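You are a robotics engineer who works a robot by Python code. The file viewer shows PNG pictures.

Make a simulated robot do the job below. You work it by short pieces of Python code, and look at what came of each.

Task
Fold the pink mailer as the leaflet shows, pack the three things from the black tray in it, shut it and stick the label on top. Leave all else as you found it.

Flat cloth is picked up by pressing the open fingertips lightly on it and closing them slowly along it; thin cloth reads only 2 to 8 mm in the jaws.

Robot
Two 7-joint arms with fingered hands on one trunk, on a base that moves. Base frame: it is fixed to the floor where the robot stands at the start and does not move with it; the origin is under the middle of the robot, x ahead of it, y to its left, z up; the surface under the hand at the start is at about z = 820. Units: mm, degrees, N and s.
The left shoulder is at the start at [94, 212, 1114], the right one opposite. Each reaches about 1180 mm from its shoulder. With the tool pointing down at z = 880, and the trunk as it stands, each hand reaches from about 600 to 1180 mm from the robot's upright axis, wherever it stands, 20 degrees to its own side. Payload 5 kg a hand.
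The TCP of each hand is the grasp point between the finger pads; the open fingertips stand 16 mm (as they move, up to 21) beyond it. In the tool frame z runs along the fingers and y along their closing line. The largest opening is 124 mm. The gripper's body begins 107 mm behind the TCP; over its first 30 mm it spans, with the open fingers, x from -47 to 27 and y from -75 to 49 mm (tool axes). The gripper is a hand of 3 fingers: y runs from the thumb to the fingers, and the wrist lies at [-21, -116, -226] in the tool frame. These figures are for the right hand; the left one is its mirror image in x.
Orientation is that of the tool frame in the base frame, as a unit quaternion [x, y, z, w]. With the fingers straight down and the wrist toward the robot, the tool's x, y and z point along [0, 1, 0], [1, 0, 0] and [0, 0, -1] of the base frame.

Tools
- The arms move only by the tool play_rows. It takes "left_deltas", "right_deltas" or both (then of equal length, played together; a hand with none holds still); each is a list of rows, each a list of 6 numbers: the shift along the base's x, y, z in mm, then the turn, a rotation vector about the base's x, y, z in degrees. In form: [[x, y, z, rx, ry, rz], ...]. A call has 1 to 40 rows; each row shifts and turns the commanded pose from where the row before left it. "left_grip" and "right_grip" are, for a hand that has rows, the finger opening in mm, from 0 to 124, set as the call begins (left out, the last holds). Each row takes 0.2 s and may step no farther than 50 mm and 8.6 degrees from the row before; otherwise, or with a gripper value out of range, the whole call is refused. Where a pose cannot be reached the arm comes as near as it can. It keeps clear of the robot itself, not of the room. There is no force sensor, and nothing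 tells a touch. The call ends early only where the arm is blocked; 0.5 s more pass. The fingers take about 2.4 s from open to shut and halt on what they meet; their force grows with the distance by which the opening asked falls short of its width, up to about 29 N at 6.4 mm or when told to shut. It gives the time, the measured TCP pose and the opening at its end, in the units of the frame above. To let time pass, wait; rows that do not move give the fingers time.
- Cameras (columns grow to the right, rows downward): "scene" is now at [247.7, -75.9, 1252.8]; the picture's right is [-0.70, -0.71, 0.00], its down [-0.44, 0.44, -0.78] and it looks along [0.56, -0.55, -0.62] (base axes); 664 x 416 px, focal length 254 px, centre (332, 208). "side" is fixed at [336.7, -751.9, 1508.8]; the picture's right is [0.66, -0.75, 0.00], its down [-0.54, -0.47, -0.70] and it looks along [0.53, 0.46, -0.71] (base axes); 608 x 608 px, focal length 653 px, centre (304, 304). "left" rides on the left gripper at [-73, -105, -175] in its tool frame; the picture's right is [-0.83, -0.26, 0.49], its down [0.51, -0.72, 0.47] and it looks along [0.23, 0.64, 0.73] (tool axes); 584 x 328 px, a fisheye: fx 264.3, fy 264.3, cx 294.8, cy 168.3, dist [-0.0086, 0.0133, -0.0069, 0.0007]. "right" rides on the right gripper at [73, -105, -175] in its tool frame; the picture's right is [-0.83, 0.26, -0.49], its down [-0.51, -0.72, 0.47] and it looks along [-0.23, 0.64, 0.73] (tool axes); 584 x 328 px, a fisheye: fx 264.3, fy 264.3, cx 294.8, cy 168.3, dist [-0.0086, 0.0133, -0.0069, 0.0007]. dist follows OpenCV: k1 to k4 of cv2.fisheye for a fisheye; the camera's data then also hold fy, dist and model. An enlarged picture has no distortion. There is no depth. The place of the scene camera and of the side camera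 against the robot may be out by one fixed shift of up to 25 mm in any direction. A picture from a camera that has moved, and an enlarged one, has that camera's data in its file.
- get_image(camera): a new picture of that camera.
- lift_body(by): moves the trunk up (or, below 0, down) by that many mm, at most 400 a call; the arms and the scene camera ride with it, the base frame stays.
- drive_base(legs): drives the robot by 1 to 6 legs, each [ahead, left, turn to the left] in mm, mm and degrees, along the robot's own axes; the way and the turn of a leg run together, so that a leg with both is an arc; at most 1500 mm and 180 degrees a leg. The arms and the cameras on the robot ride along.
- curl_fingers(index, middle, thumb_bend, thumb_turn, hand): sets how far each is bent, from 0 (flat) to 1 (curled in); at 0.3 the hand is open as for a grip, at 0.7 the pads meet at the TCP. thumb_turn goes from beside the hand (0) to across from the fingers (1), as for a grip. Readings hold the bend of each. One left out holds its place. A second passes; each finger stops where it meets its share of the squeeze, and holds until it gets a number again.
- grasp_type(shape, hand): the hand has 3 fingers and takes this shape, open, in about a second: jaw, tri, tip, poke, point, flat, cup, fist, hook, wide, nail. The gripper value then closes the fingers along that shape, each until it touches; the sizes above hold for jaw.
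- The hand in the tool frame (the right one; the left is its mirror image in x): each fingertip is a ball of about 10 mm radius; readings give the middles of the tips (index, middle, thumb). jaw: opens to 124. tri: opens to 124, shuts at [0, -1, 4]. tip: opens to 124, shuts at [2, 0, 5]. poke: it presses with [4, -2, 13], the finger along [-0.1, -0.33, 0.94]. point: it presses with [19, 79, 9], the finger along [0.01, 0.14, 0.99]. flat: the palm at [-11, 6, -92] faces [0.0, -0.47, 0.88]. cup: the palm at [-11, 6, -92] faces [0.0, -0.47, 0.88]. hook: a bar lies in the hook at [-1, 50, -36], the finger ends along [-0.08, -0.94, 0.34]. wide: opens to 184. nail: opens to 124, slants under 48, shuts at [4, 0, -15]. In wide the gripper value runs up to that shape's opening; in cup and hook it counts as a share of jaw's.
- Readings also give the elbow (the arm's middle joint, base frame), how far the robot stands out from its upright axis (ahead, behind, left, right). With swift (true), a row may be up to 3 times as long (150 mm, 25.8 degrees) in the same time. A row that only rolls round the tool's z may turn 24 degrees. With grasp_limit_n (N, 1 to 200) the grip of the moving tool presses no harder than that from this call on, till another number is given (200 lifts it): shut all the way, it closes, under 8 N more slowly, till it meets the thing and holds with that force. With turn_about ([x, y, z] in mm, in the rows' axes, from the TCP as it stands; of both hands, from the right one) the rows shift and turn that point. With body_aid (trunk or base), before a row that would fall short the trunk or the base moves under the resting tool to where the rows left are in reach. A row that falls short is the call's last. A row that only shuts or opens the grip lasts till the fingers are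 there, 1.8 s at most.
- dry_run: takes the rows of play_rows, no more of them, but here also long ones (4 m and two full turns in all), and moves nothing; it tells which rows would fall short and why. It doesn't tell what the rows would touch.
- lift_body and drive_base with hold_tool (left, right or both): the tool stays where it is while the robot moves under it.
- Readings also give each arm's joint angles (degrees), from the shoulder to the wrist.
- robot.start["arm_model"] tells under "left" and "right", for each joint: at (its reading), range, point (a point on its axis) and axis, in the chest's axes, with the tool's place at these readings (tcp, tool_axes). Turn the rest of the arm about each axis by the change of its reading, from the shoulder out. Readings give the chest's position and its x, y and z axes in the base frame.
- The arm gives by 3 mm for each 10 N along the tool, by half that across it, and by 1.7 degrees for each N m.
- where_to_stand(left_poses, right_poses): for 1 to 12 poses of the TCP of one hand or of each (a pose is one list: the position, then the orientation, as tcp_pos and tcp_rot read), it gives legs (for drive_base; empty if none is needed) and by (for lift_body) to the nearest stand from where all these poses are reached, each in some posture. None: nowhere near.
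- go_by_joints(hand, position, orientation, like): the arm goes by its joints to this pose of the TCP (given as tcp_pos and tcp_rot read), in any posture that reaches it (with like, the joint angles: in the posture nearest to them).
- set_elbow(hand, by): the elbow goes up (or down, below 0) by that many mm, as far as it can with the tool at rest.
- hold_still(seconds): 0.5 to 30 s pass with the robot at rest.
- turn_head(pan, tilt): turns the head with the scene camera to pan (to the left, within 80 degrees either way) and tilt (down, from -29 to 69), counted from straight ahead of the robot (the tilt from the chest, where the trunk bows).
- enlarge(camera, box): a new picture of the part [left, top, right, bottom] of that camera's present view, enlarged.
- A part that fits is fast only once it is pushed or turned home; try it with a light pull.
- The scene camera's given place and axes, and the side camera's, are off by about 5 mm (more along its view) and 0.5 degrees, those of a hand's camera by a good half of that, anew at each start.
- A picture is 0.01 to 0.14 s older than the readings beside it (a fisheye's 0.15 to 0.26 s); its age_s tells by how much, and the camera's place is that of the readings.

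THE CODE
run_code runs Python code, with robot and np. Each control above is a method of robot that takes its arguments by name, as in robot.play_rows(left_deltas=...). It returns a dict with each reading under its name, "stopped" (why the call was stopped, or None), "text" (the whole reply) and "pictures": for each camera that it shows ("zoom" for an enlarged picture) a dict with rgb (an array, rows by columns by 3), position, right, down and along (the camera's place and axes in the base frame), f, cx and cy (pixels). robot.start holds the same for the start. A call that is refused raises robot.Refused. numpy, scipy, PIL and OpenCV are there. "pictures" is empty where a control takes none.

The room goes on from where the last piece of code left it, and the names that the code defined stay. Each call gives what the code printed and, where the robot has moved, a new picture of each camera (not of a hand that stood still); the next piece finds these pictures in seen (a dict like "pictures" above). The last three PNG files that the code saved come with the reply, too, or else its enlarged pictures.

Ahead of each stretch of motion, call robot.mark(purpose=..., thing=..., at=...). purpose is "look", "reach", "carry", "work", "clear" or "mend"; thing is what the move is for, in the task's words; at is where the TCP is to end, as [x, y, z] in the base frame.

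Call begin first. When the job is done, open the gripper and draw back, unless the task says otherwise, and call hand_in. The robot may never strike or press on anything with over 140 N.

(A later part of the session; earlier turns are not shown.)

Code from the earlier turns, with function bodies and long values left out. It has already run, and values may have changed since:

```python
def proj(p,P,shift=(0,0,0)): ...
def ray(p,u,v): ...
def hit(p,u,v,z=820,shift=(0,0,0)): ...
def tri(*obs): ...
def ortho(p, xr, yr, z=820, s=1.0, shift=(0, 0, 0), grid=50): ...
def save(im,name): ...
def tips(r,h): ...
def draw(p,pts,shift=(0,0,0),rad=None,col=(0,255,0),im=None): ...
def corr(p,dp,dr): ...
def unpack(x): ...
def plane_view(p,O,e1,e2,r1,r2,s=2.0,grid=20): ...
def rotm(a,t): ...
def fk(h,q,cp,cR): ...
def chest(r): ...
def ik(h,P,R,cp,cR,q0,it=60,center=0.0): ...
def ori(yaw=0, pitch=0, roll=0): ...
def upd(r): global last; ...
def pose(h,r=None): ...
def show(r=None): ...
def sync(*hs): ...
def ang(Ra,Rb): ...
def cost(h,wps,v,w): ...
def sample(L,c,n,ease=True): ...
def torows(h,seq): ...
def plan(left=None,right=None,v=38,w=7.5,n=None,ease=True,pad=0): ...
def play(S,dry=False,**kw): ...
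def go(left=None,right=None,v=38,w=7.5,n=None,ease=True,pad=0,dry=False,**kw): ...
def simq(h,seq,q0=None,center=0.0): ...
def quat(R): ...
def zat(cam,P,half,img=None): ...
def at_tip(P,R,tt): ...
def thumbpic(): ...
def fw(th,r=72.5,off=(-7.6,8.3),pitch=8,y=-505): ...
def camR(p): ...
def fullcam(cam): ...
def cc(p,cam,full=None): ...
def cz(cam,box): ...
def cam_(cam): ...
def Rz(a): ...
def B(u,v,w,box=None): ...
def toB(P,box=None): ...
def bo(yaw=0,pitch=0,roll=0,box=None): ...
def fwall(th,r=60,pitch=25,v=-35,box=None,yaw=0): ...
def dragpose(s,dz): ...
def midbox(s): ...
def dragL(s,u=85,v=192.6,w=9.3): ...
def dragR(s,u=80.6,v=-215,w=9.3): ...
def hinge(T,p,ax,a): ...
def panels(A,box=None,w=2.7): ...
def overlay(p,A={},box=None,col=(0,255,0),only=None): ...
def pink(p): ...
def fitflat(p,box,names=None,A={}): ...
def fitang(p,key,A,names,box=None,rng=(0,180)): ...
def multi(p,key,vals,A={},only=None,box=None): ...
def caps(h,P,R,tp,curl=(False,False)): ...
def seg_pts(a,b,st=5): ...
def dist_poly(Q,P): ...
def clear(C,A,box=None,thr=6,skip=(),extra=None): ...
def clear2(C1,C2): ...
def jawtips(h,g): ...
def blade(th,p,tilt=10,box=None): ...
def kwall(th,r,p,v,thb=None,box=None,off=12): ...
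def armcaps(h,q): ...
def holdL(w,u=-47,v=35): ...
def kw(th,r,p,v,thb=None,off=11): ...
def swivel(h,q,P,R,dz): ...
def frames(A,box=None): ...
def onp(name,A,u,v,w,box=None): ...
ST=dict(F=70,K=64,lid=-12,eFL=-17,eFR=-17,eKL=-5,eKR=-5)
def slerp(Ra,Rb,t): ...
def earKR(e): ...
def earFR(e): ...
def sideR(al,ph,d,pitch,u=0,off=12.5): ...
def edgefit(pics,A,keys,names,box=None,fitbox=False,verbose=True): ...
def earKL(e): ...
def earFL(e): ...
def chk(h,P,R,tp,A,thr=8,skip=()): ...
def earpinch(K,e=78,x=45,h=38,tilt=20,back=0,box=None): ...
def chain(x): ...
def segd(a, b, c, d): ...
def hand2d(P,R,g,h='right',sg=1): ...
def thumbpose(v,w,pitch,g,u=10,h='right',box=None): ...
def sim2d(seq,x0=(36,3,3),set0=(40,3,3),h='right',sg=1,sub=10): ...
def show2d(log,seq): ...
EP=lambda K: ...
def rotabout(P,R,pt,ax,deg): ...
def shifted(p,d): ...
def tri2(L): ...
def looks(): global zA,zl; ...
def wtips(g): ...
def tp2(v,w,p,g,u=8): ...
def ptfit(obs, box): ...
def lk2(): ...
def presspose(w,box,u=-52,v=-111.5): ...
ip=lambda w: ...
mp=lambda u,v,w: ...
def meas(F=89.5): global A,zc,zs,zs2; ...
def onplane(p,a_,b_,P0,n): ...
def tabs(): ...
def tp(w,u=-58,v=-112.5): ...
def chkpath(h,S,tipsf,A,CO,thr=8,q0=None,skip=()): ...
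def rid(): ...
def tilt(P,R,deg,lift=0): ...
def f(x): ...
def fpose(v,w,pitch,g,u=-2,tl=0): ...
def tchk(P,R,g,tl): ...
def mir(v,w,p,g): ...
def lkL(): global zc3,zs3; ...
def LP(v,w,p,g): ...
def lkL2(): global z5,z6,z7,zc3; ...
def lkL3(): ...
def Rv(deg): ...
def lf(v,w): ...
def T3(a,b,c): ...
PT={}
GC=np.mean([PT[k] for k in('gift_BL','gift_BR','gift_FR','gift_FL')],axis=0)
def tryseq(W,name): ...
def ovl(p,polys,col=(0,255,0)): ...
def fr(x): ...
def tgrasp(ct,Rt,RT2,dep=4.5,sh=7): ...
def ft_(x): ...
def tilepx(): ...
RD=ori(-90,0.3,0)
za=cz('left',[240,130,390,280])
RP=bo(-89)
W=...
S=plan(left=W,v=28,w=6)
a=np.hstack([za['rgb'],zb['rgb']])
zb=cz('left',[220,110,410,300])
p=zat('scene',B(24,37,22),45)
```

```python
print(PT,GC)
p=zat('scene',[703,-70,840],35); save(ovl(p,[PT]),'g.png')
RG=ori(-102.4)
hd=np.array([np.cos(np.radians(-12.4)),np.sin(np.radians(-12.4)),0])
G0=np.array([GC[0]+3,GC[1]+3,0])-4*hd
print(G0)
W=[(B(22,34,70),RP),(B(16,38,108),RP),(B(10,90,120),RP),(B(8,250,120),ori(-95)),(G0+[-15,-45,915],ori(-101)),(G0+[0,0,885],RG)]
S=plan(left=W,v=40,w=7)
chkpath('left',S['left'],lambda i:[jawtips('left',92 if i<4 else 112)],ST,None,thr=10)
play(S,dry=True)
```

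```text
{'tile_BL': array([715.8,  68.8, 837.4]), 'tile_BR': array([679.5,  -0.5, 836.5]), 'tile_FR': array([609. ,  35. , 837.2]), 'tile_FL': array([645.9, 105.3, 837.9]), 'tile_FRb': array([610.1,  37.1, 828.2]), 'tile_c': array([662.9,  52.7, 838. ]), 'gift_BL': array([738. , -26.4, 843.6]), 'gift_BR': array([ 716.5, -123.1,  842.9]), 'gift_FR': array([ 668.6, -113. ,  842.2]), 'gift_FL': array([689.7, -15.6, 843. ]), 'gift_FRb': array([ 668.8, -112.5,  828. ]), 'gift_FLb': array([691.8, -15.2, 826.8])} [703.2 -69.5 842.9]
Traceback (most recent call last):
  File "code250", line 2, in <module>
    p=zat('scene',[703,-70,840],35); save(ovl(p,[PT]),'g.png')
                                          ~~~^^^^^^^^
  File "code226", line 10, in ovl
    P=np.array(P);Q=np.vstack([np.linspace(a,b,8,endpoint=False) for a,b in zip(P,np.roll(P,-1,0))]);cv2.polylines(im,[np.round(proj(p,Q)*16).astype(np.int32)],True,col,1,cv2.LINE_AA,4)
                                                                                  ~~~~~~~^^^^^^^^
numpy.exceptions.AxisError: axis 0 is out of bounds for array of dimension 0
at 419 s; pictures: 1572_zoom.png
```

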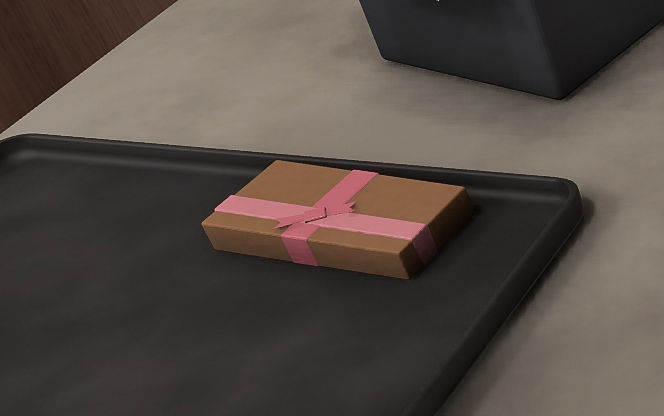

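```python
GP=[PT[k] for k in('gift_BL','gift_BR','gift_FR','gift_FL')]
p=zat('scene',[703,-70,840],35); save(ovl(p,[GP]),'g.png')
RG=ori(-102.4)
hd=np.array([np.cos(np.radians(-12.4)),np.sin(np.radians(-12.4)),0])
G0=np.array([GC[0]+3,GC[1]+3,0])-4*hd
print(G0)
W=[(B(22,34,70),RP),(B(16,38,108),RP),(B(10,90,120),RP),(B(8,250,120),ori(-95)),(G0+[-15,-45,915],ori(-101)),(G0+[0,0,885],RG)]
S=plan(left=W,v=40,w=7)
chkpath('left',S['left'],lambda i:[jawtips('left',92 if i<4 else 112)],ST,None,thr=10)
play(S,dry=True)
```

```text
[702.3 -65.7   0. ]
0 [23. 34. 46.] [ 140.   30. -115.   94.  -49.   44.  132.] 0.0 30 [({'thumb2-iL': 8, 'thumbtip-iL': 7}, '')]
1 [21. 35. 78.] [ 143.   30. -114.   95.  -48.   46.  133.] 0.0 27 [({'thumbtip-sL': 8, 'thumbtip-iL': 7}, '')]
2 [ 15.  45. 110.] [ 145.   31. -113.   96.  -47.   48.  133.] 0.0 25 [({}, '')]
3 [ 11.  81. 118.] [ 146.   35. -113.   97.  -47.   50.  131.] 0.0 24 [({}, '')]
4 [ 10. 119. 120.] [ 146.   39. -113.   97.  -46.   52.  129.] 0.0 24 [({}, '')]
5 [  9. 156. 120.] [ 146.   42. -113.   97.  -46.   55.  125.] 0.0 24 [({}, '')]
6 [  9. 194. 120.] [ 145.   45. -113.   97.  -45.   58.  122.] 0.0 25 [({}, '')]
7 [  8. 232. 120.] [ 145.   48. -113.   96.  -45.   61.  118.] 0.0 25 [({}, '')]
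8 [ 14. 268. 117.] [ 145.   50. -113.   94.  -44.   64.  114.] 0.0 25 [({}, '')]
9 [ 24. 304. 113.] [ 144.   51. -112.   90.  -43.   67.  109.] 0.0 26 [({}, '')]
10 [ 35. 340. 108.] [ 142.   52. -112.   86.  -43.   71.  105.] 0.0 28 [({}, '')]
11 [ 46. 376. 103.] [ 141.   52. -112.   81.  -42.   74.  100.] 0.0 29 [({}, '')]
12 [ 57. 411.  98.] [ 140.   52. -112.   76.  -41.   78.   95.] 0.0 30 [({}, '')]
13 [ 67. 446.  90.] [ 139.   51. -111.   70.  -41.   82.   90.] 0.0 31 [({}, '')]
14 [ 74. 472.  73.] [ 137.   51. -112.   66.  -41.   83.   86.] 0.0 32 [({}, '')]
15 [ 78. 486.  64.] [ 136.   50. -112.   63.  -41.   85.   84.] 0.0 30 [({}, '')]
every row is in reach
left fingertips at the last pose, as now bent (base frame): [[682.0, -116.0, 880.0], [706.0, -123.0, 880.0], [715.0, -9.0, 882.0]]
at 419 s; pictures: scene, side, g.png
```

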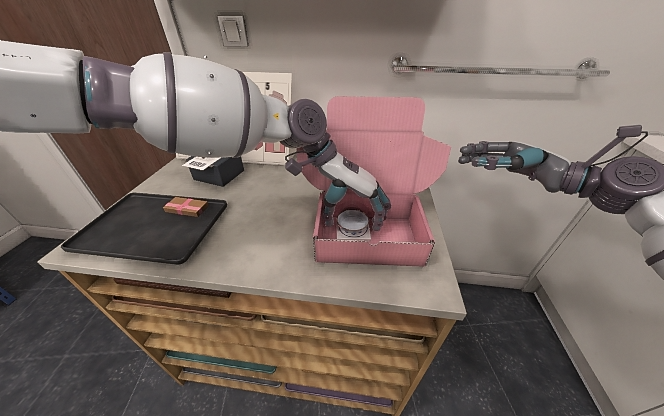

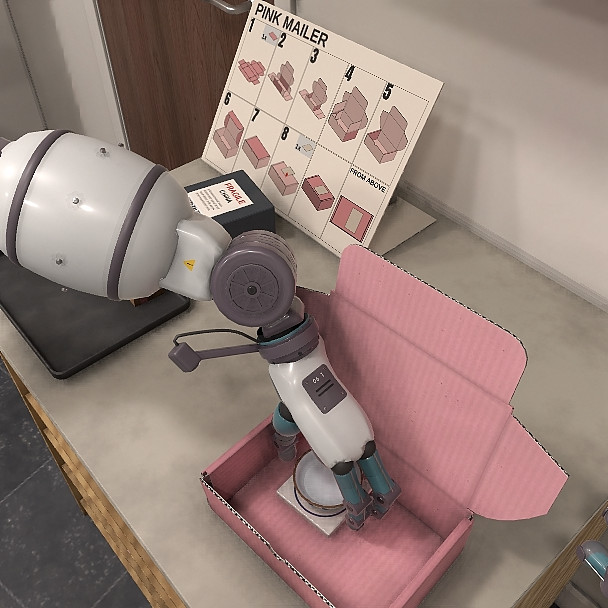

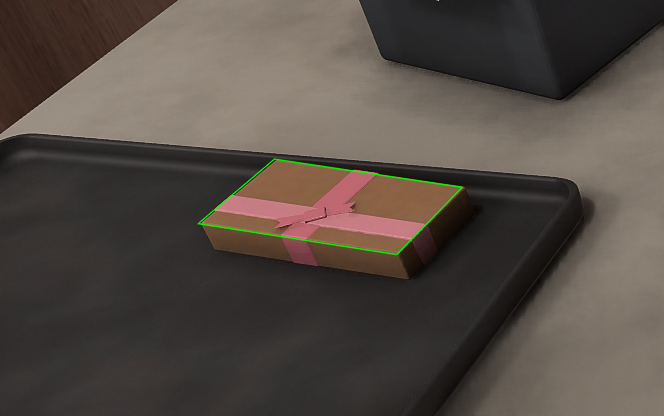

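```python
S=plan(left=W[:-1]+[(G0+[0,0,872],RG)],v=40,w=7)
robot.mark(purpose='clear',thing='dish',at=S['left'][2][0].tolist())
r=play({'left':S['left'][:3]})
robot.mark(purpose='reach',thing='gift box',at=(G0+[0,0,872]).tolist())
r=play({'left':S['left'][3:]},left_grip=116)
show()
zb=zat('left',[704,-68,842],100)
GPh=[q+[3,3,-1.5] for q in GP]
save(ovl(zb,[GPh]),'cmp.png')
p=zat('side',[704,-68,850],60); save(p['rgb'],'t.png')
p=zat('scene',[704,-68,850],40); save(p['rgb'],'t2.png')
```

```text
left at [ 614.4 -501.8  931.1] err [ 0.2 -0.3  0.3] rot err 0.6 grip 93.1
left at [703.1 -64.4 872.1] err [0.8 1.3 0.1] rot err 0.6 grip 114.3
left [703.1 -64.4 872.1] grip 114.3 wide [0.32, 0.33, 0.34, 0.98] q [ 135.   50. -111.   62.  -41.   85.   83.] elb [ 313.   87. 1157.] 
   tips [[679.5, -126.6, 866.4], [703.9, -133.3, 866.0], [717.6, 2.5, 869.5]]
right [ 682.5 -777.3  991.7] grip 42.9 jaw [0.56, 0.56, 0.56, 1.0] q [ 63.  61. -22.  98. 125. -39.  40.] elb [  128. -1095.   919.] 
   tips [[715.2, -774.0, 993.7], [710.3, -774.7, 971.1], [650.6, -771.7, 998.0]]
t 422.8 base [-106.4, -467.9, 0.0] chest [-32.9, -468.9, 1126.3]
at 423 s; pictures: scene, left, side, cmp.png, t.png, t2.png
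```

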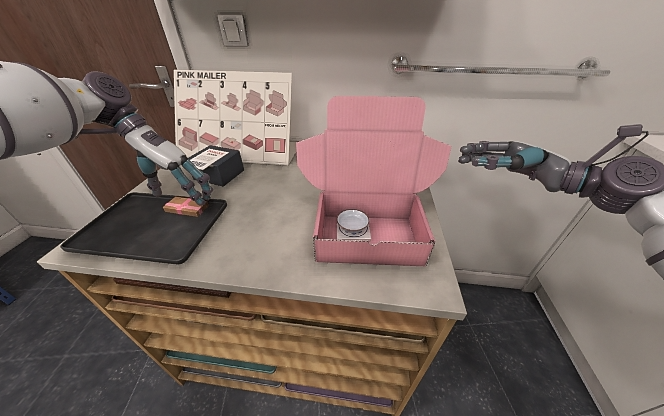

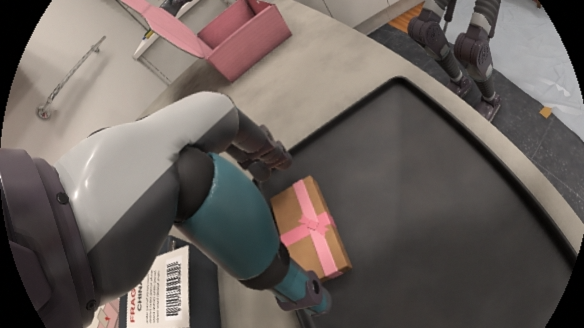

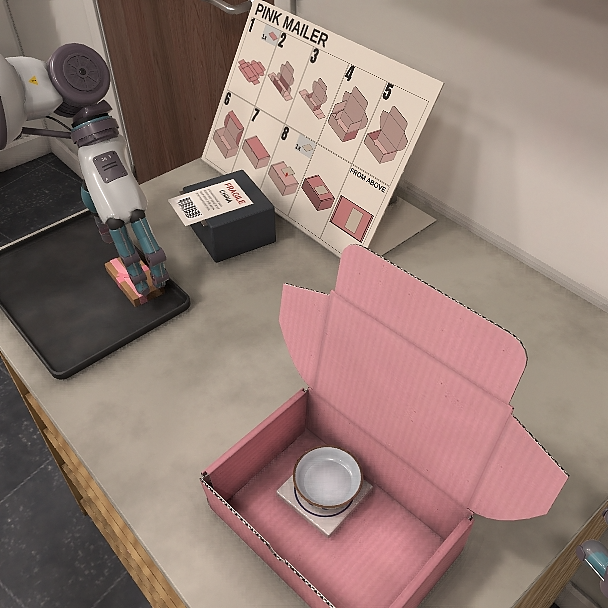

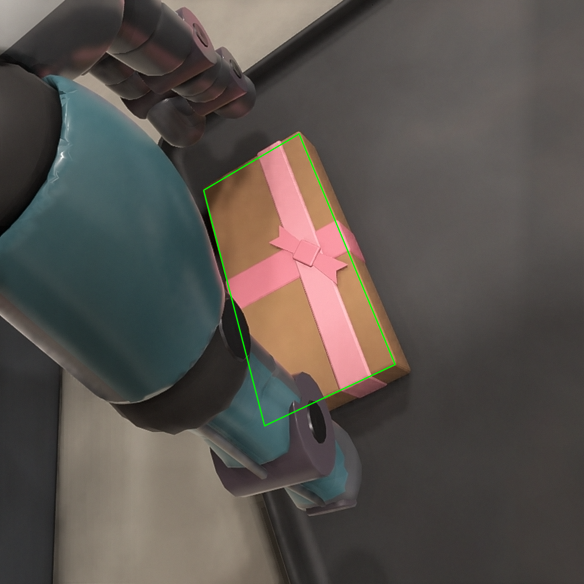

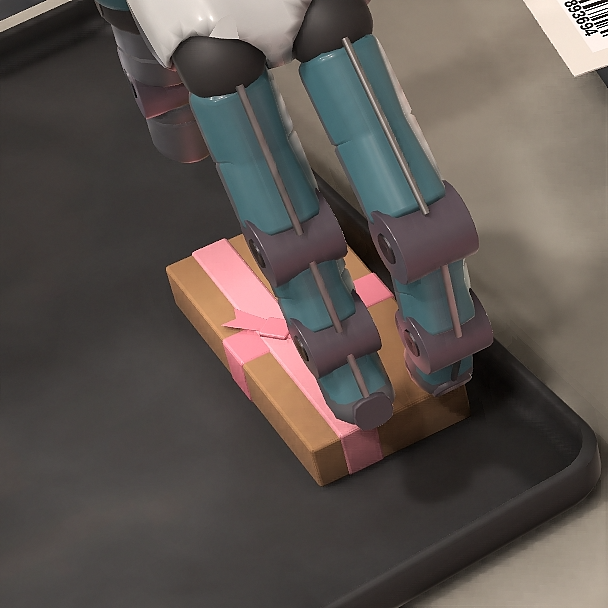

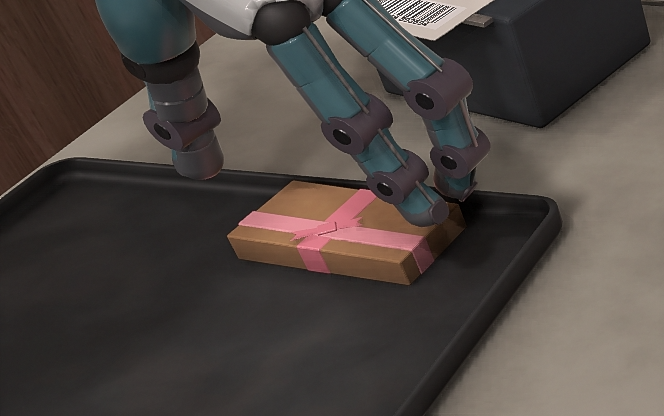

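```python
RG=ori(-102.4,1.0,0)
Gg=np.array([701.8,-67.8,841.0])
robot.mark(purpose='reach',thing='gift box',at=Gg.tolist())
r=play({'left':[(Gg+[0,0,19],RG),(Gg+[0,0,8],RG),(Gg+[0,0,2],RG),(Gg,RG)]})
show()
r=play({'left':[(Gg,RG)]*2},left_grip=85,grasp_limit_n=16)
show()
za=cz('left',[220,110,410,310]); save(za['rgb'],'cmp.png')
p=zat('side',[704,-68,850],60); save(p['rgb'],'t.png')
p=zat('scene',[704,-68,850],40); save(p['rgb'],'t2.png')
```

```text
left at [701.9 -65.7 841.5] err [0.1 2.1 0.5] rot err 0.4 grip 114.3
left [701.9 -65.7 841.5] grip 114.3 wide [0.32, 0.33, 0.34, 0.98] q [ 132.   50. -111.   62.  -41.   83.   82.] elb [ 315.   89. 1144.] 
   tips [[678.3, -128.0, 836.9], [702.7, -134.7, 836.7], [716.4, 1.1, 837.7]]
right [ 682.4 -777.1  991.8] grip 42.9 jaw [0.56, 0.56, 0.56, 1.0] q [ 63.  61. -22.  98. 125. -39.  40.] elb [  128. -1095.   919.] 
   tips [[715.1, -773.8, 993.8], [710.2, -774.5, 971.2], [650.5, -771.5, 998.1]]
t 424.0 base [-106.4, -467.9, 0.0] chest [-32.9, -468.6, 1126.3]
left at [702.  -66.  841.2] err [0.2 1.8 0.2] rot err 0.4 grip 93.9
left [702.  -66.  841.2] grip 93.9 wide [0.38, 0.38, 0.41, 0.99] q [ 132.   50. -111.   62.  -41.   83.   82.] elb [ 315.   89. 1144.] 
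   tips [[680.2, -120.0, 836.9], [704.6, -127.5, 836.3], [714.0, -11.4, 837.2]]
right [ 682.5 -777.2  991.7] grip 42.9 jaw [0.56, 0.56, 0.56, 1.0] q [ 63.  61. -22.  98. 125. -39.  40.] elb [  129. -1092.   916.] 
   tips [[715.2, -773.9, 993.7], [710.3, -774.6, 971.1], [650.6, -771.6, 998.0]]
t 425.4 base [-106.4, -467.9, 0.0] chest [-32.9, -468.7, 1126.3]
at 425 s; pictures: scene, left, side, cmp.png, t.png, t2.png
```

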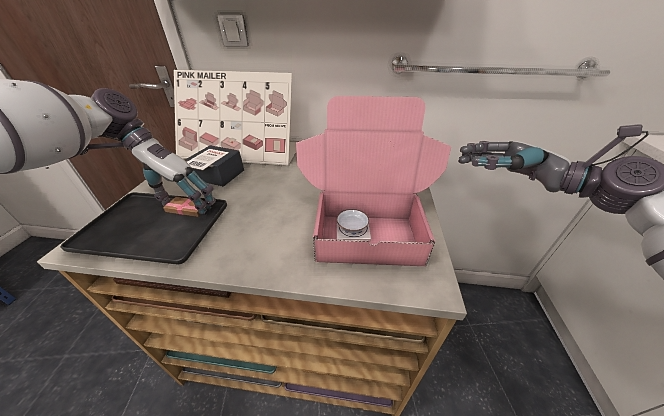

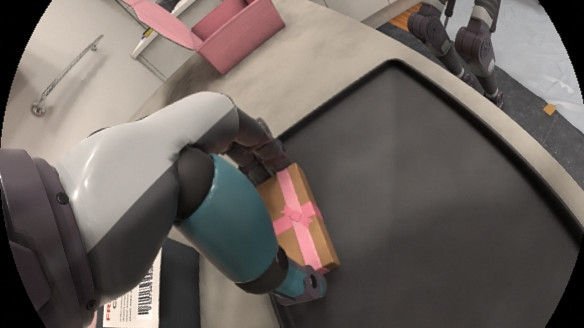

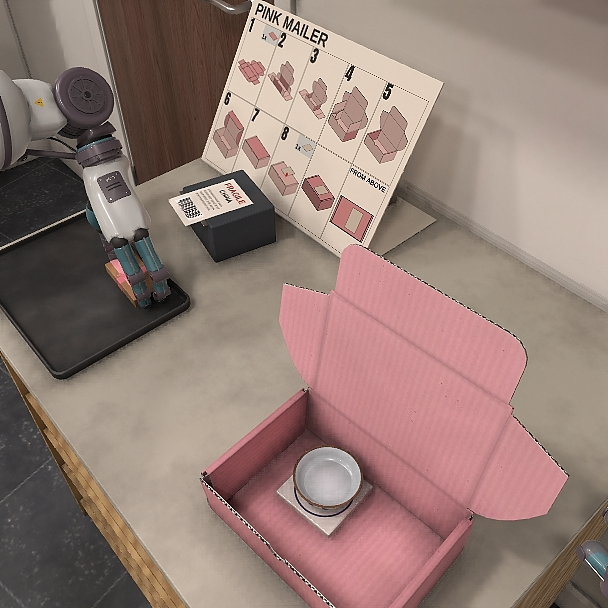

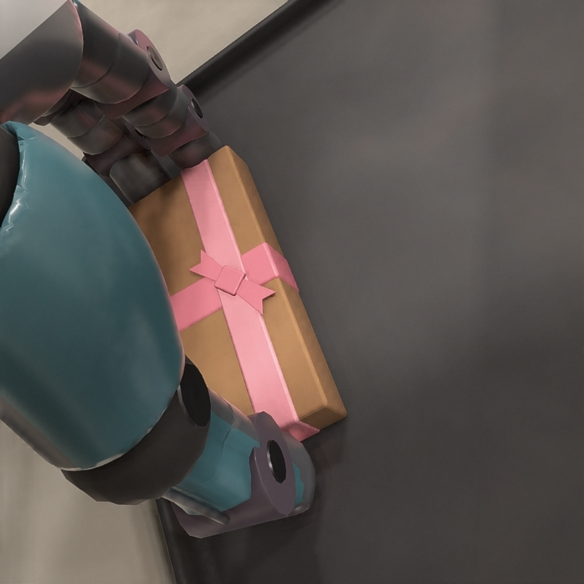

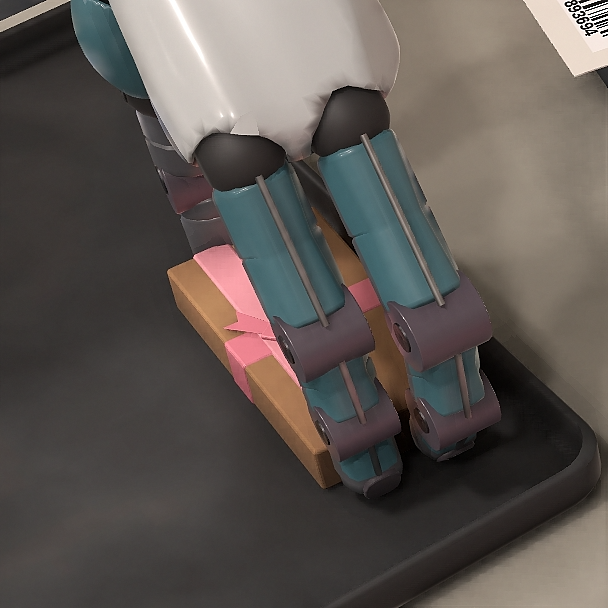

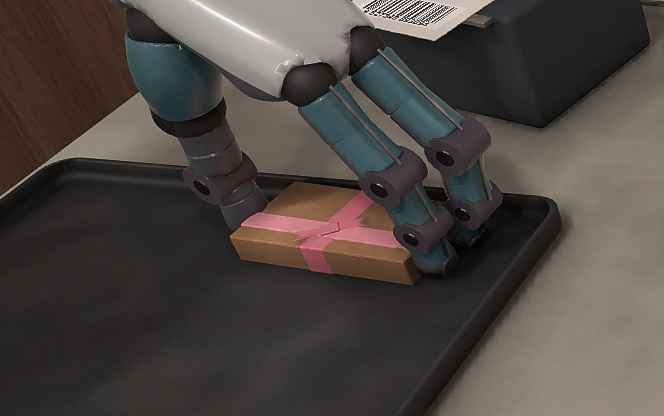

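```python
robot.mark(purpose='carry',thing='gift box',at=(Gg+[-3,0,25]).tolist())
r=go(left=[(Gg+[-3,0,25],RG)],v=10)
zb=cz('left',[220,110,410,310])
show()
a=np.hstack([za['rgb'],zb['rgb']]); save(a,'cmp.png')
p=zat('side',B(-20,10,12),110); 
save(ovl(p,[[B(-43.5+a,-5+b,18.2) for a,b in[(-24.6,-49.7),(24.6,-49.7),(24.6,49.7),(-24.6,49.7)]],[B(-16,-50,12.7),B(-16,100,12.7)],[B(-75,-110,2.7),B(-75,110,2.7),B(75,110,2.7),B(75,-110,2.7)]]),'t.png')
```

```text
left at [699.7 -66.5 865.9] err [ 0.9  1.3 -0.1] rot err 0.4 grip 93.9
left [699.7 -66.5 865.9] grip 93.9 wide [0.39, 0.38, 0.41, 0.99] q [ 134.   50. -111.   63.  -40.   84.   83.] elb [ 310.   92. 1157.] 
   tips [[677.8, -120.5, 861.7], [702.3, -128.0, 861.0], [711.7, -11.9, 861.9]]
right [ 682.3 -777.1  991.3] grip 42.9 jaw [0.56, 0.56, 0.56, 1.0] q [ 63.  61. -22.  97. 125. -39.  40.] elb [  128. -1091.   920.] 
   tips [[715.0, -773.8, 993.3], [710.1, -774.5, 970.7], [650.4, -771.5, 997.6]]
t 426.8 base [-106.5, -467.9, 0.0] chest [-34.5, -469.9, 1129.5]
at 427 s; pictures: scene, left, side, cmp.png, t.png
```

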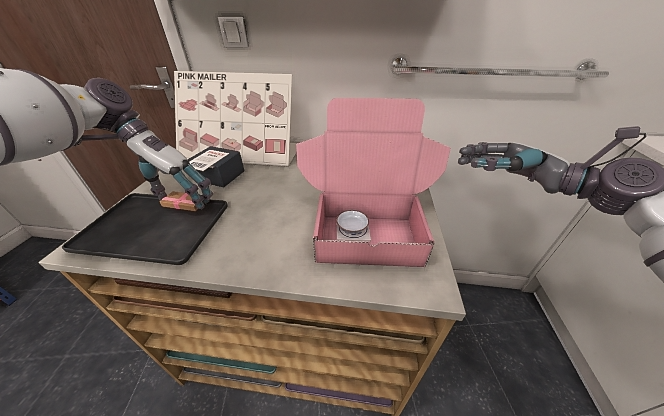

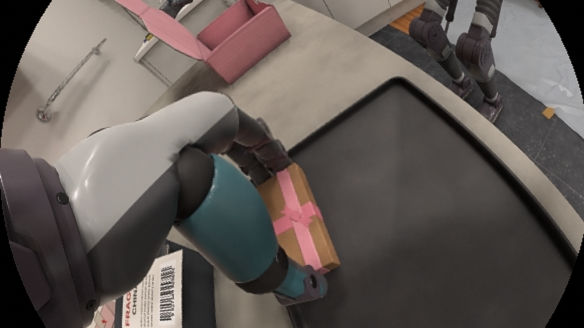

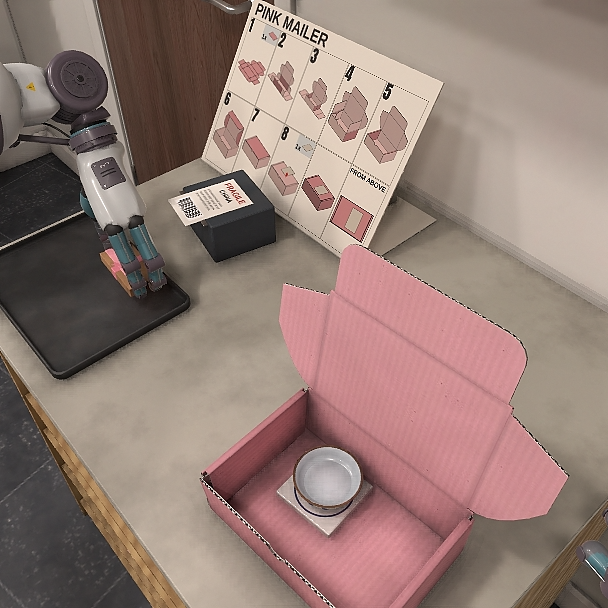

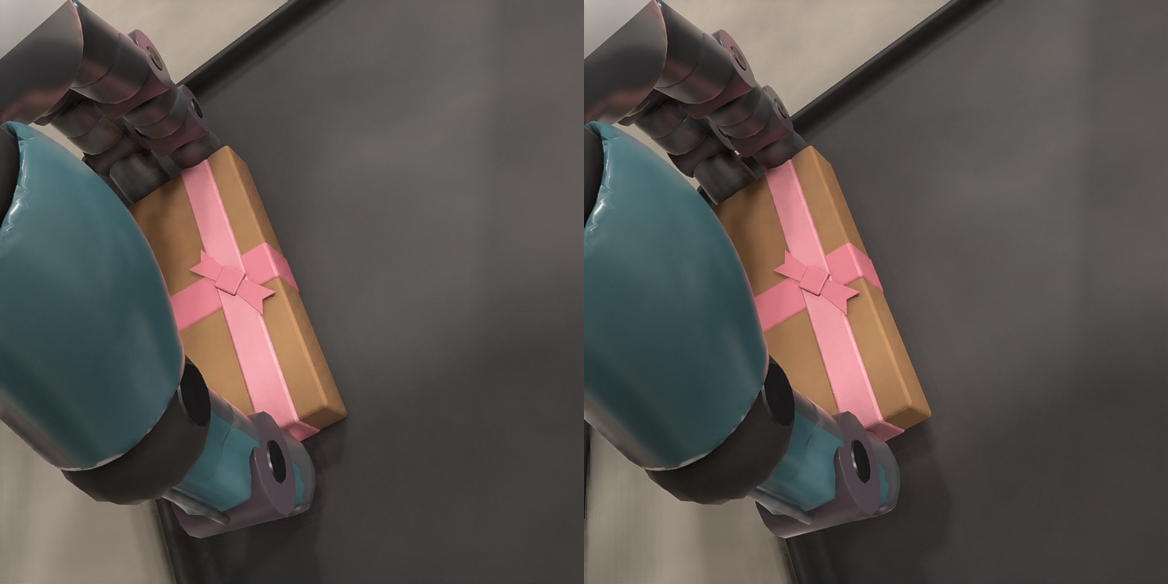

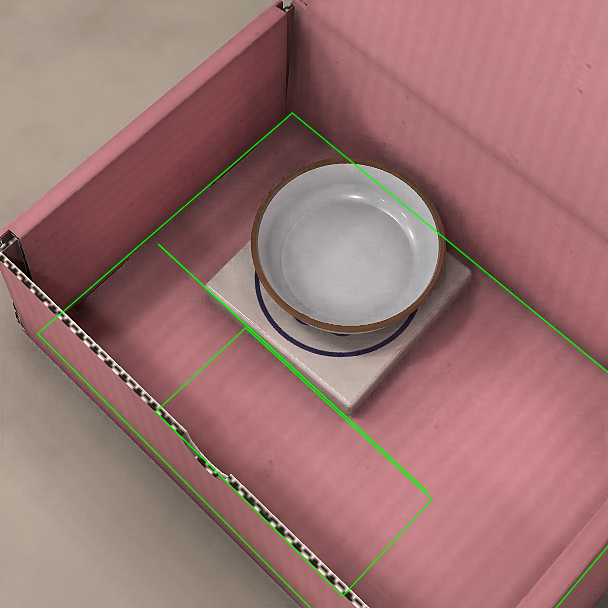

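```python
RPg=bo(-90,1.0,0)
W=[(np.array([670,-170,905.]),ori(-100,1)),(B(0,240,120),ori(-96,1)),(B(-38,60,120),RPg),(B(-46,-2,108),RPg),(B(-48,-8,70),RPg),(B(-48,-8,42),RPg)]
S=plan(left=W,v=32,w=6)
chkpath('left',S['left'],lambda i:[jawtips('left',100)],ST,None,thr=10)
r=play(S,dry=True)
if 'every row is in reach' in r['text']:
    robot.mark(purpose='carry',thing='gift box',at=B(-48,-8,19).tolist())
    r=play(S);show()
    zb=cz('left',[190,90,430,330]); save(zb['rgb'],'cmp.png')
    p=zat('side',B(-20,10,12),110); save(p['rgb'],'t.png')
    p=zat('scene',B(-20,0,22),55); save(p['rgb'],'t2.png')
```

```text
0 [ 72. 472.  50.] [ 134.   51. -111.   65.  -40.   82.   84.] 0.0 33 [({'indextip-tray': 4, 'middletip-tray': 3, 'thumbtip-tray': 1}, '')]
1 [ 67. 448.  58.] [ 135.   51. -111.   69.  -41.   80.   88.] 0.0 35 [({'thumbtip-tray': 9}, '')]
2 [ 61. 421.  69.] [ 137.   52. -111.   73.  -41.   78.   91.] 0.0 33 [({}, '')]
3 [ 55. 394.  79.] [ 138.   52. -111.   77.  -41.   76.   95.] 0.0 32 [({}, '')]
4 [ 47. 367.  87.] [ 139.   52. -111.   81.  -42.   73.   99.] 0.0 31 [({}, '')]
5 [ 37. 340.  94.] [ 140.   52. -111.   85.  -42.   71.  102.] 0.0 30 [({}, '')]
6 [ 27. 313. 101.] [ 141.   51. -111.   88.  -43.   68.  106.] 0.0 29 [({}, '')]
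7 [ 17. 286. 108.] [ 142.   51. -112.   91.  -43.   66.  110.] 0.0 28 [({}, '')]
8 [  7. 259. 115.] [ 143.   50. -112.   94.  -44.   63.  114.] 0.0 27 [({}, '')]
9 [ -2. 231. 120.] [ 144.   49. -112.   97.  -44.   61.  117.] 0.0 26 [({}, '')]
10 [ -8. 202. 120.] [ 145.   48. -112.   99.  -45.   58.  120.] 0.0 25 [({}, '')]
11 [-14. 173. 120.] [ 145.   46. -112.  101.  -46.   55.  124.] 0.0 25 [({}, '')]
12 [-20. 144. 120.] [ 146.   44. -113.  102.  -47.   53.  127.] 0.0 24 [({}, '')]
13 [-26. 115. 120.] [ 146.   41. -113.  103.  -47.   50.  130.] 0.0 24 [({}, '')]
14 [-32.  86. 120.] [ 147.   39. -113.  104.  -48.   48.  133.] 0.0 23 [({}, '')]
15 [-38.  57. 119.] [ 147.   36. -114.  105.  -49.   45.  136.] 0.0 23 [({}, '')]
16 [-42.  28. 114.] [ 147.   33. -114.  105.  -49.   43.  138.] 0.0 23 [({}, '')]
17 [-46.  -0. 108.] [ 147.   30. -114.  104.  -50.   41.  141.] 0.0 23 [({}, '')]
18 [-47.  -6.  80.] [ 145.   29. -116.  105.  -52.   39.  141.] 0.0 25 [({}, '')]
19 [-48.  -8.  55.] [ 144.   29. -117.  105.  -53.   37.  141.] 0.0 26 [({}, '')]
20 [-48.  -8.  42.] [ 143.   29. -117.  105.  -53.   36.  141.] 0.0 27 [({}, '')]
every row is in reach
left fingertips at the last pose, as now bent (base frame): [[536.0, -608.0, 859.0], [561.0, -611.0, 859.0], [552.0, -495.0, 858.0]]
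left at [ 547.9 -549.8  862. ] err [-0.2  1.9 -1. ] rot err 0.5 grip 93.6
left [ 547.9 -549.8  862. ] grip 93.6 wide [0.39, 0.38, 0.41, 0.99] q [ 144.   28. -118.  105.  -53.   36.  141.] elb [ 400.  -58. 1239.] 
   tips [[535.1, -606.6, 857.6], [560.4, -610.1, 856.9], [550.9, -493.9, 858.1]]
right [ 682.4 -777.   992. ] grip 42.9 jaw [0.56, 0.56, 0.56, 1.0] q [ 63.  61. -22.  98. 126. -39.  40.] elb [  128. -1093.   918.] 
   tips [[715.1, -773.7, 994.0], [710.2, -774.4, 971.4], [650.5, -771.4, 998.3]]
t 431.5 base [-106.5, -467.9, 0.0] chest [-33.2, -468.1, 1124.7]
Traceback (most recent call last):
  File "code255", line 9, in <module>
    zb=cz('left',[190,90,430,330]); save(zb['rgb'],'cmp.png')
  File "code31", line 13, in cz
    f=fullcam(cam);p=zoom(cam,box);p['cam']=cam;q=cc(p,cam,f);q['raw']=p;q['Rfull']=camR(f);return q
                     ~~~~^^^^^^^^^
  File "code2", line 4, in zoom
    return robot.enlarge(camera=cam,box=[int(b) for b in box])['pictures']['zoom']
           ~~~~~~~~~~~~~^^^^^^^^^^^^^^^^^^^^^^^^^^^^^^^^^^^^^^
Refused: 330 is not a number from 0 to 328
at 431 s; pictures: scene, left, side
```

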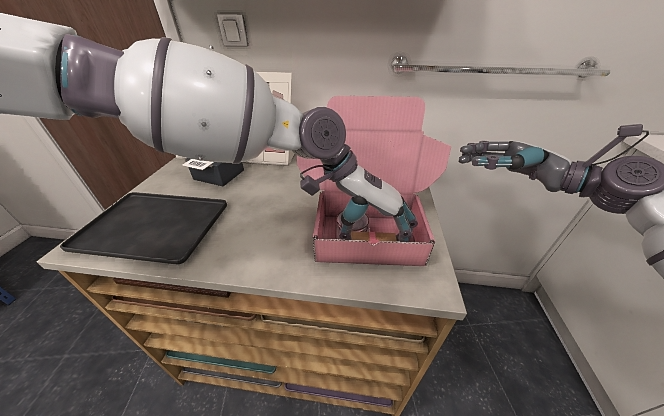

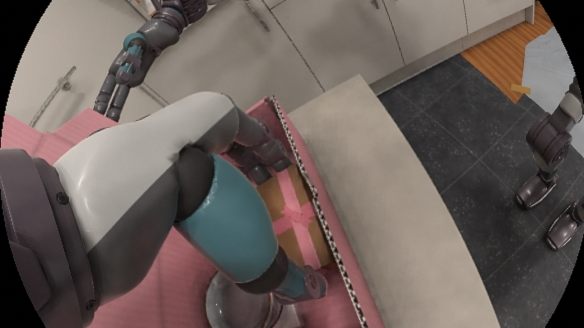

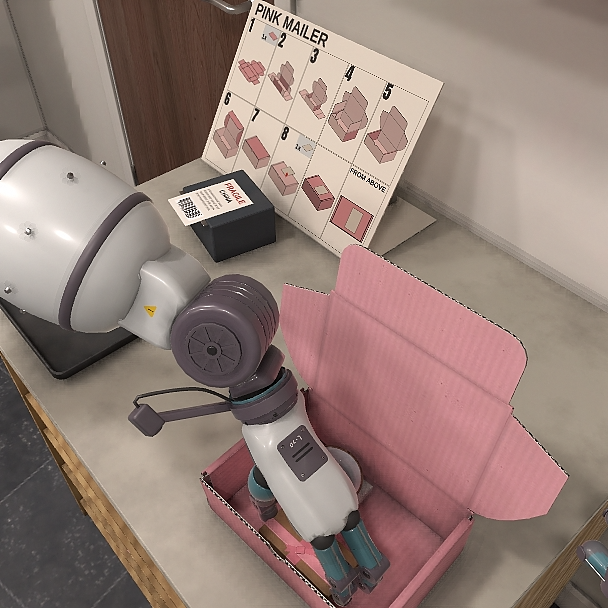

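```python
P_,R_=pose('left')
# gift corners in the tool frame from the grasp on the tray
Pg=np.array([702.0,-66.0,841.2]);GT=[RG.T@(q+[3.3,1.5,-1.5]-Pg) for q in GP]
print(np.round(GT,1))
GN=[P_+R_@g for g in GT];print([toB(g).round(1) for g in GN])
zb=cz('left',[190,88,430,328]); save(ovl(zb,[GN]),'cmp.png')
p=zat('side',B(-30,10,25),100); save(ovl(p,[GN]),'t.png')
p=zat('scene',B(-20,0,22),55); save(ovl(p,[GN]),'t2.png')
```

```text
[[ 29.5 -48.6  -1.7]
 [ 29.3  50.4   0.7]
 [-19.6  50.9   1.4]
 [-19.9 -48.7  -1.2]]
[array([-18.8,  42.5,  42.1]), array([-19.1, -56.6,  40.7]), array([-67.9, -57. ,  40.2]), array([-68.2,  42.6,  41.8])]
at 431 s; pictures: cmp.png, t.png, t2.png
```

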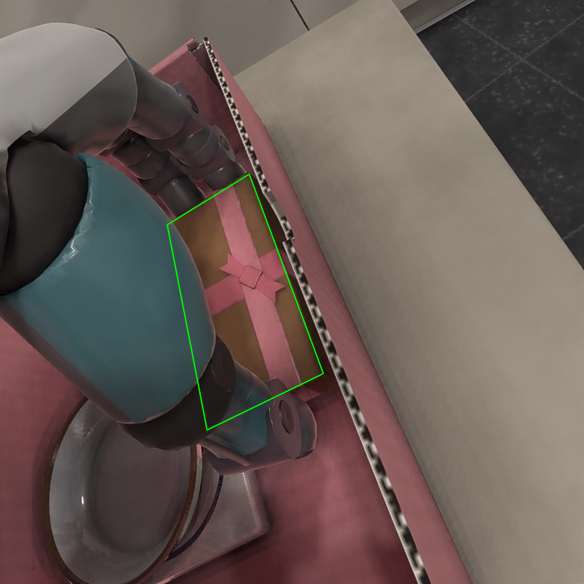

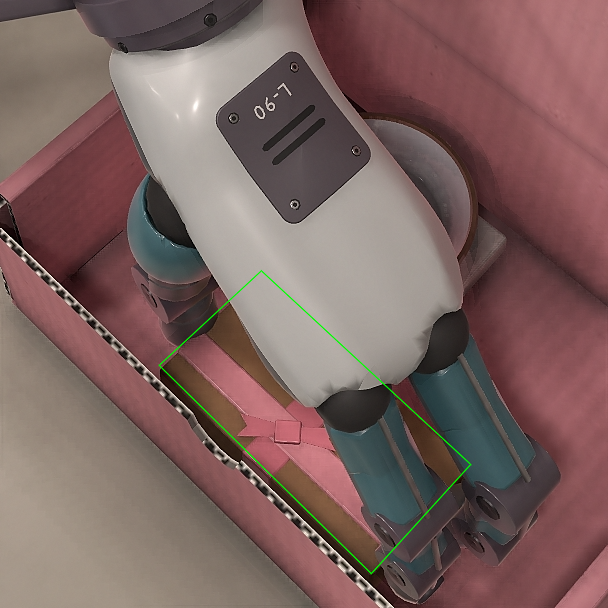

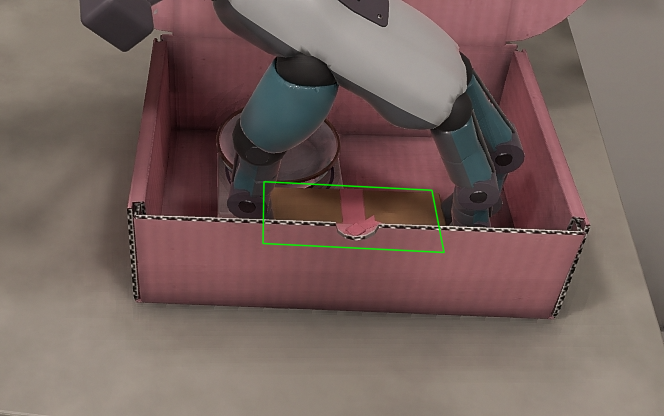

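```python
t1=toB(hit(zb,268,527,833.7));t2=toB(hit(zb,254,467,833.7));print(t1,t2)
if min(t1[0],t2[0])>-18:
    r=play({'left':[(B(-48,-8,w_),RPg) for w_ in (33,25,20.5,18.8)]});show()
    robot.mark(purpose='clear',thing='gift box',at=B(-48,-8,19.5).tolist())
    r=play({'left':[(B(-48,-8,19.3),RPg)]*2},left_grip=112);show()
    zb=cz('left',[190,88,430,328]); save(zb['rgb'],'cmp.png')
    p=zat('side',B(-30,10,25),100); save(p['rgb'],'t.png')
```

```text
[-18.7  74.   12.7] [-19.1  53.5  12.7]
at 431 s; pictures: none, as the robot has not moved
```

```python
print(toB(hit(zb,268,527,823.7)),toB(hit(zb,254,467,823.7)))
z=cz('left',[255,258,325,328]); im=np.clip(z['rgb'].astype(float)*1.6,0,255).astype(np.uint8); z2=dict(z);z2['rgb']=im
save(ovl(z2,[[B(-15.5,74,12.7),B(-15.5,30,12.7),B(-15.5,30,2.7),B(-15.5,74,2.7)]]),'cmp.png')
```

```text
[-13.7  72.6   2.7] [-14.1  51.    2.7]
at 431 s; pictures: cmp.png
```

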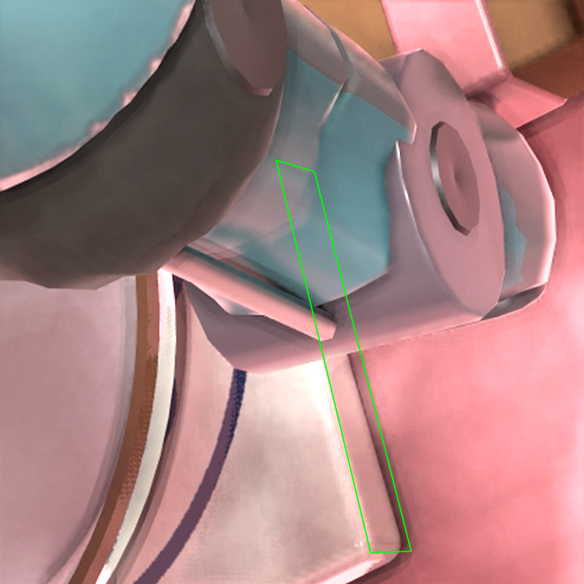

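```python
robot.mark(purpose='carry',thing='gift box',at=B(-47,-8,19).tolist())
r=play({'left':[(B(-47,-8,w_),RPg) for w_ in (33,25,21,19.0)]});show()
robot.mark(purpose='clear',thing='gift box',at=B(-47,-8,19.5).tolist())
r=play({'left':[(B(-47,-8,19.3),RPg)]*2},left_grip=112);show()
zb=cz('left',[190,88,430,328]); save(zb['rgb'],'cmp.png')
p=zat('side',B(-30,10,25),100); save(p['rgb'],'t.png')
```

```text
left at [ 550.5 -550.8  838.9] err [ 1.4  1.  -1.1] rot err 0.4 grip 93.6
left [ 550.5 -550.8  838.9] grip 93.6 wide [0.39, 0.38, 0.41, 0.99] q [ 142.   28. -118.  104.  -54.   35.  140.] elb [ 406.  -60. 1228.] 
   tips [[537.7, -607.6, 834.5], [563.0, -611.1, 833.9], [553.5, -494.9, 835.0]]
right [ 682.6 -777.1  991.7] grip 42.9 jaw [0.56, 0.56, 0.56, 1.0] q [ 63.  61. -22.  98. 126. -39.  40.] elb [  128. -1093.   918.] 
   tips [[715.3, -773.8, 993.7], [710.4, -774.5, 971.1], [650.7, -771.5, 998.0]]
t 432.5 base [-106.4, -467.9, 0.0] chest [-33.0, -468.3, 1124.7]
left at [ 550.6 -550.8  838.7] err [ 1.5  1.  -1.6] rot err 0.4 grip 112.3
left [ 550.6 -550.8  838.7] grip 112.3 wide [0.34, 0.34, 0.34, 0.98] q [ 142.   28. -118.  104.  -54.   35.  140.] elb [ 406.  -60. 1228.] 
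   tips [[537.9, -616.0, 835.1], [562.6, -618.3, 834.7], [555.9, -484.8, 833.6]]
right [ 682.5 -777.1  991.7] grip 42.9 jaw [0.56, 0.56, 0.56, 1.0] q [ 63.  61. -22.  98. 126. -39.  40.] elb [  128. -1093.   918.] 
   tips [[715.2, -773.8, 993.7], [710.3, -774.5, 971.1], [650.6, -771.5, 998.0]]
t 433.9 base [-106.4, -467.9, 0.0] chest [-33.1, -468.3, 1124.7]
at 434 s; pictures: scene, left, side, cmp.png, t.png
```

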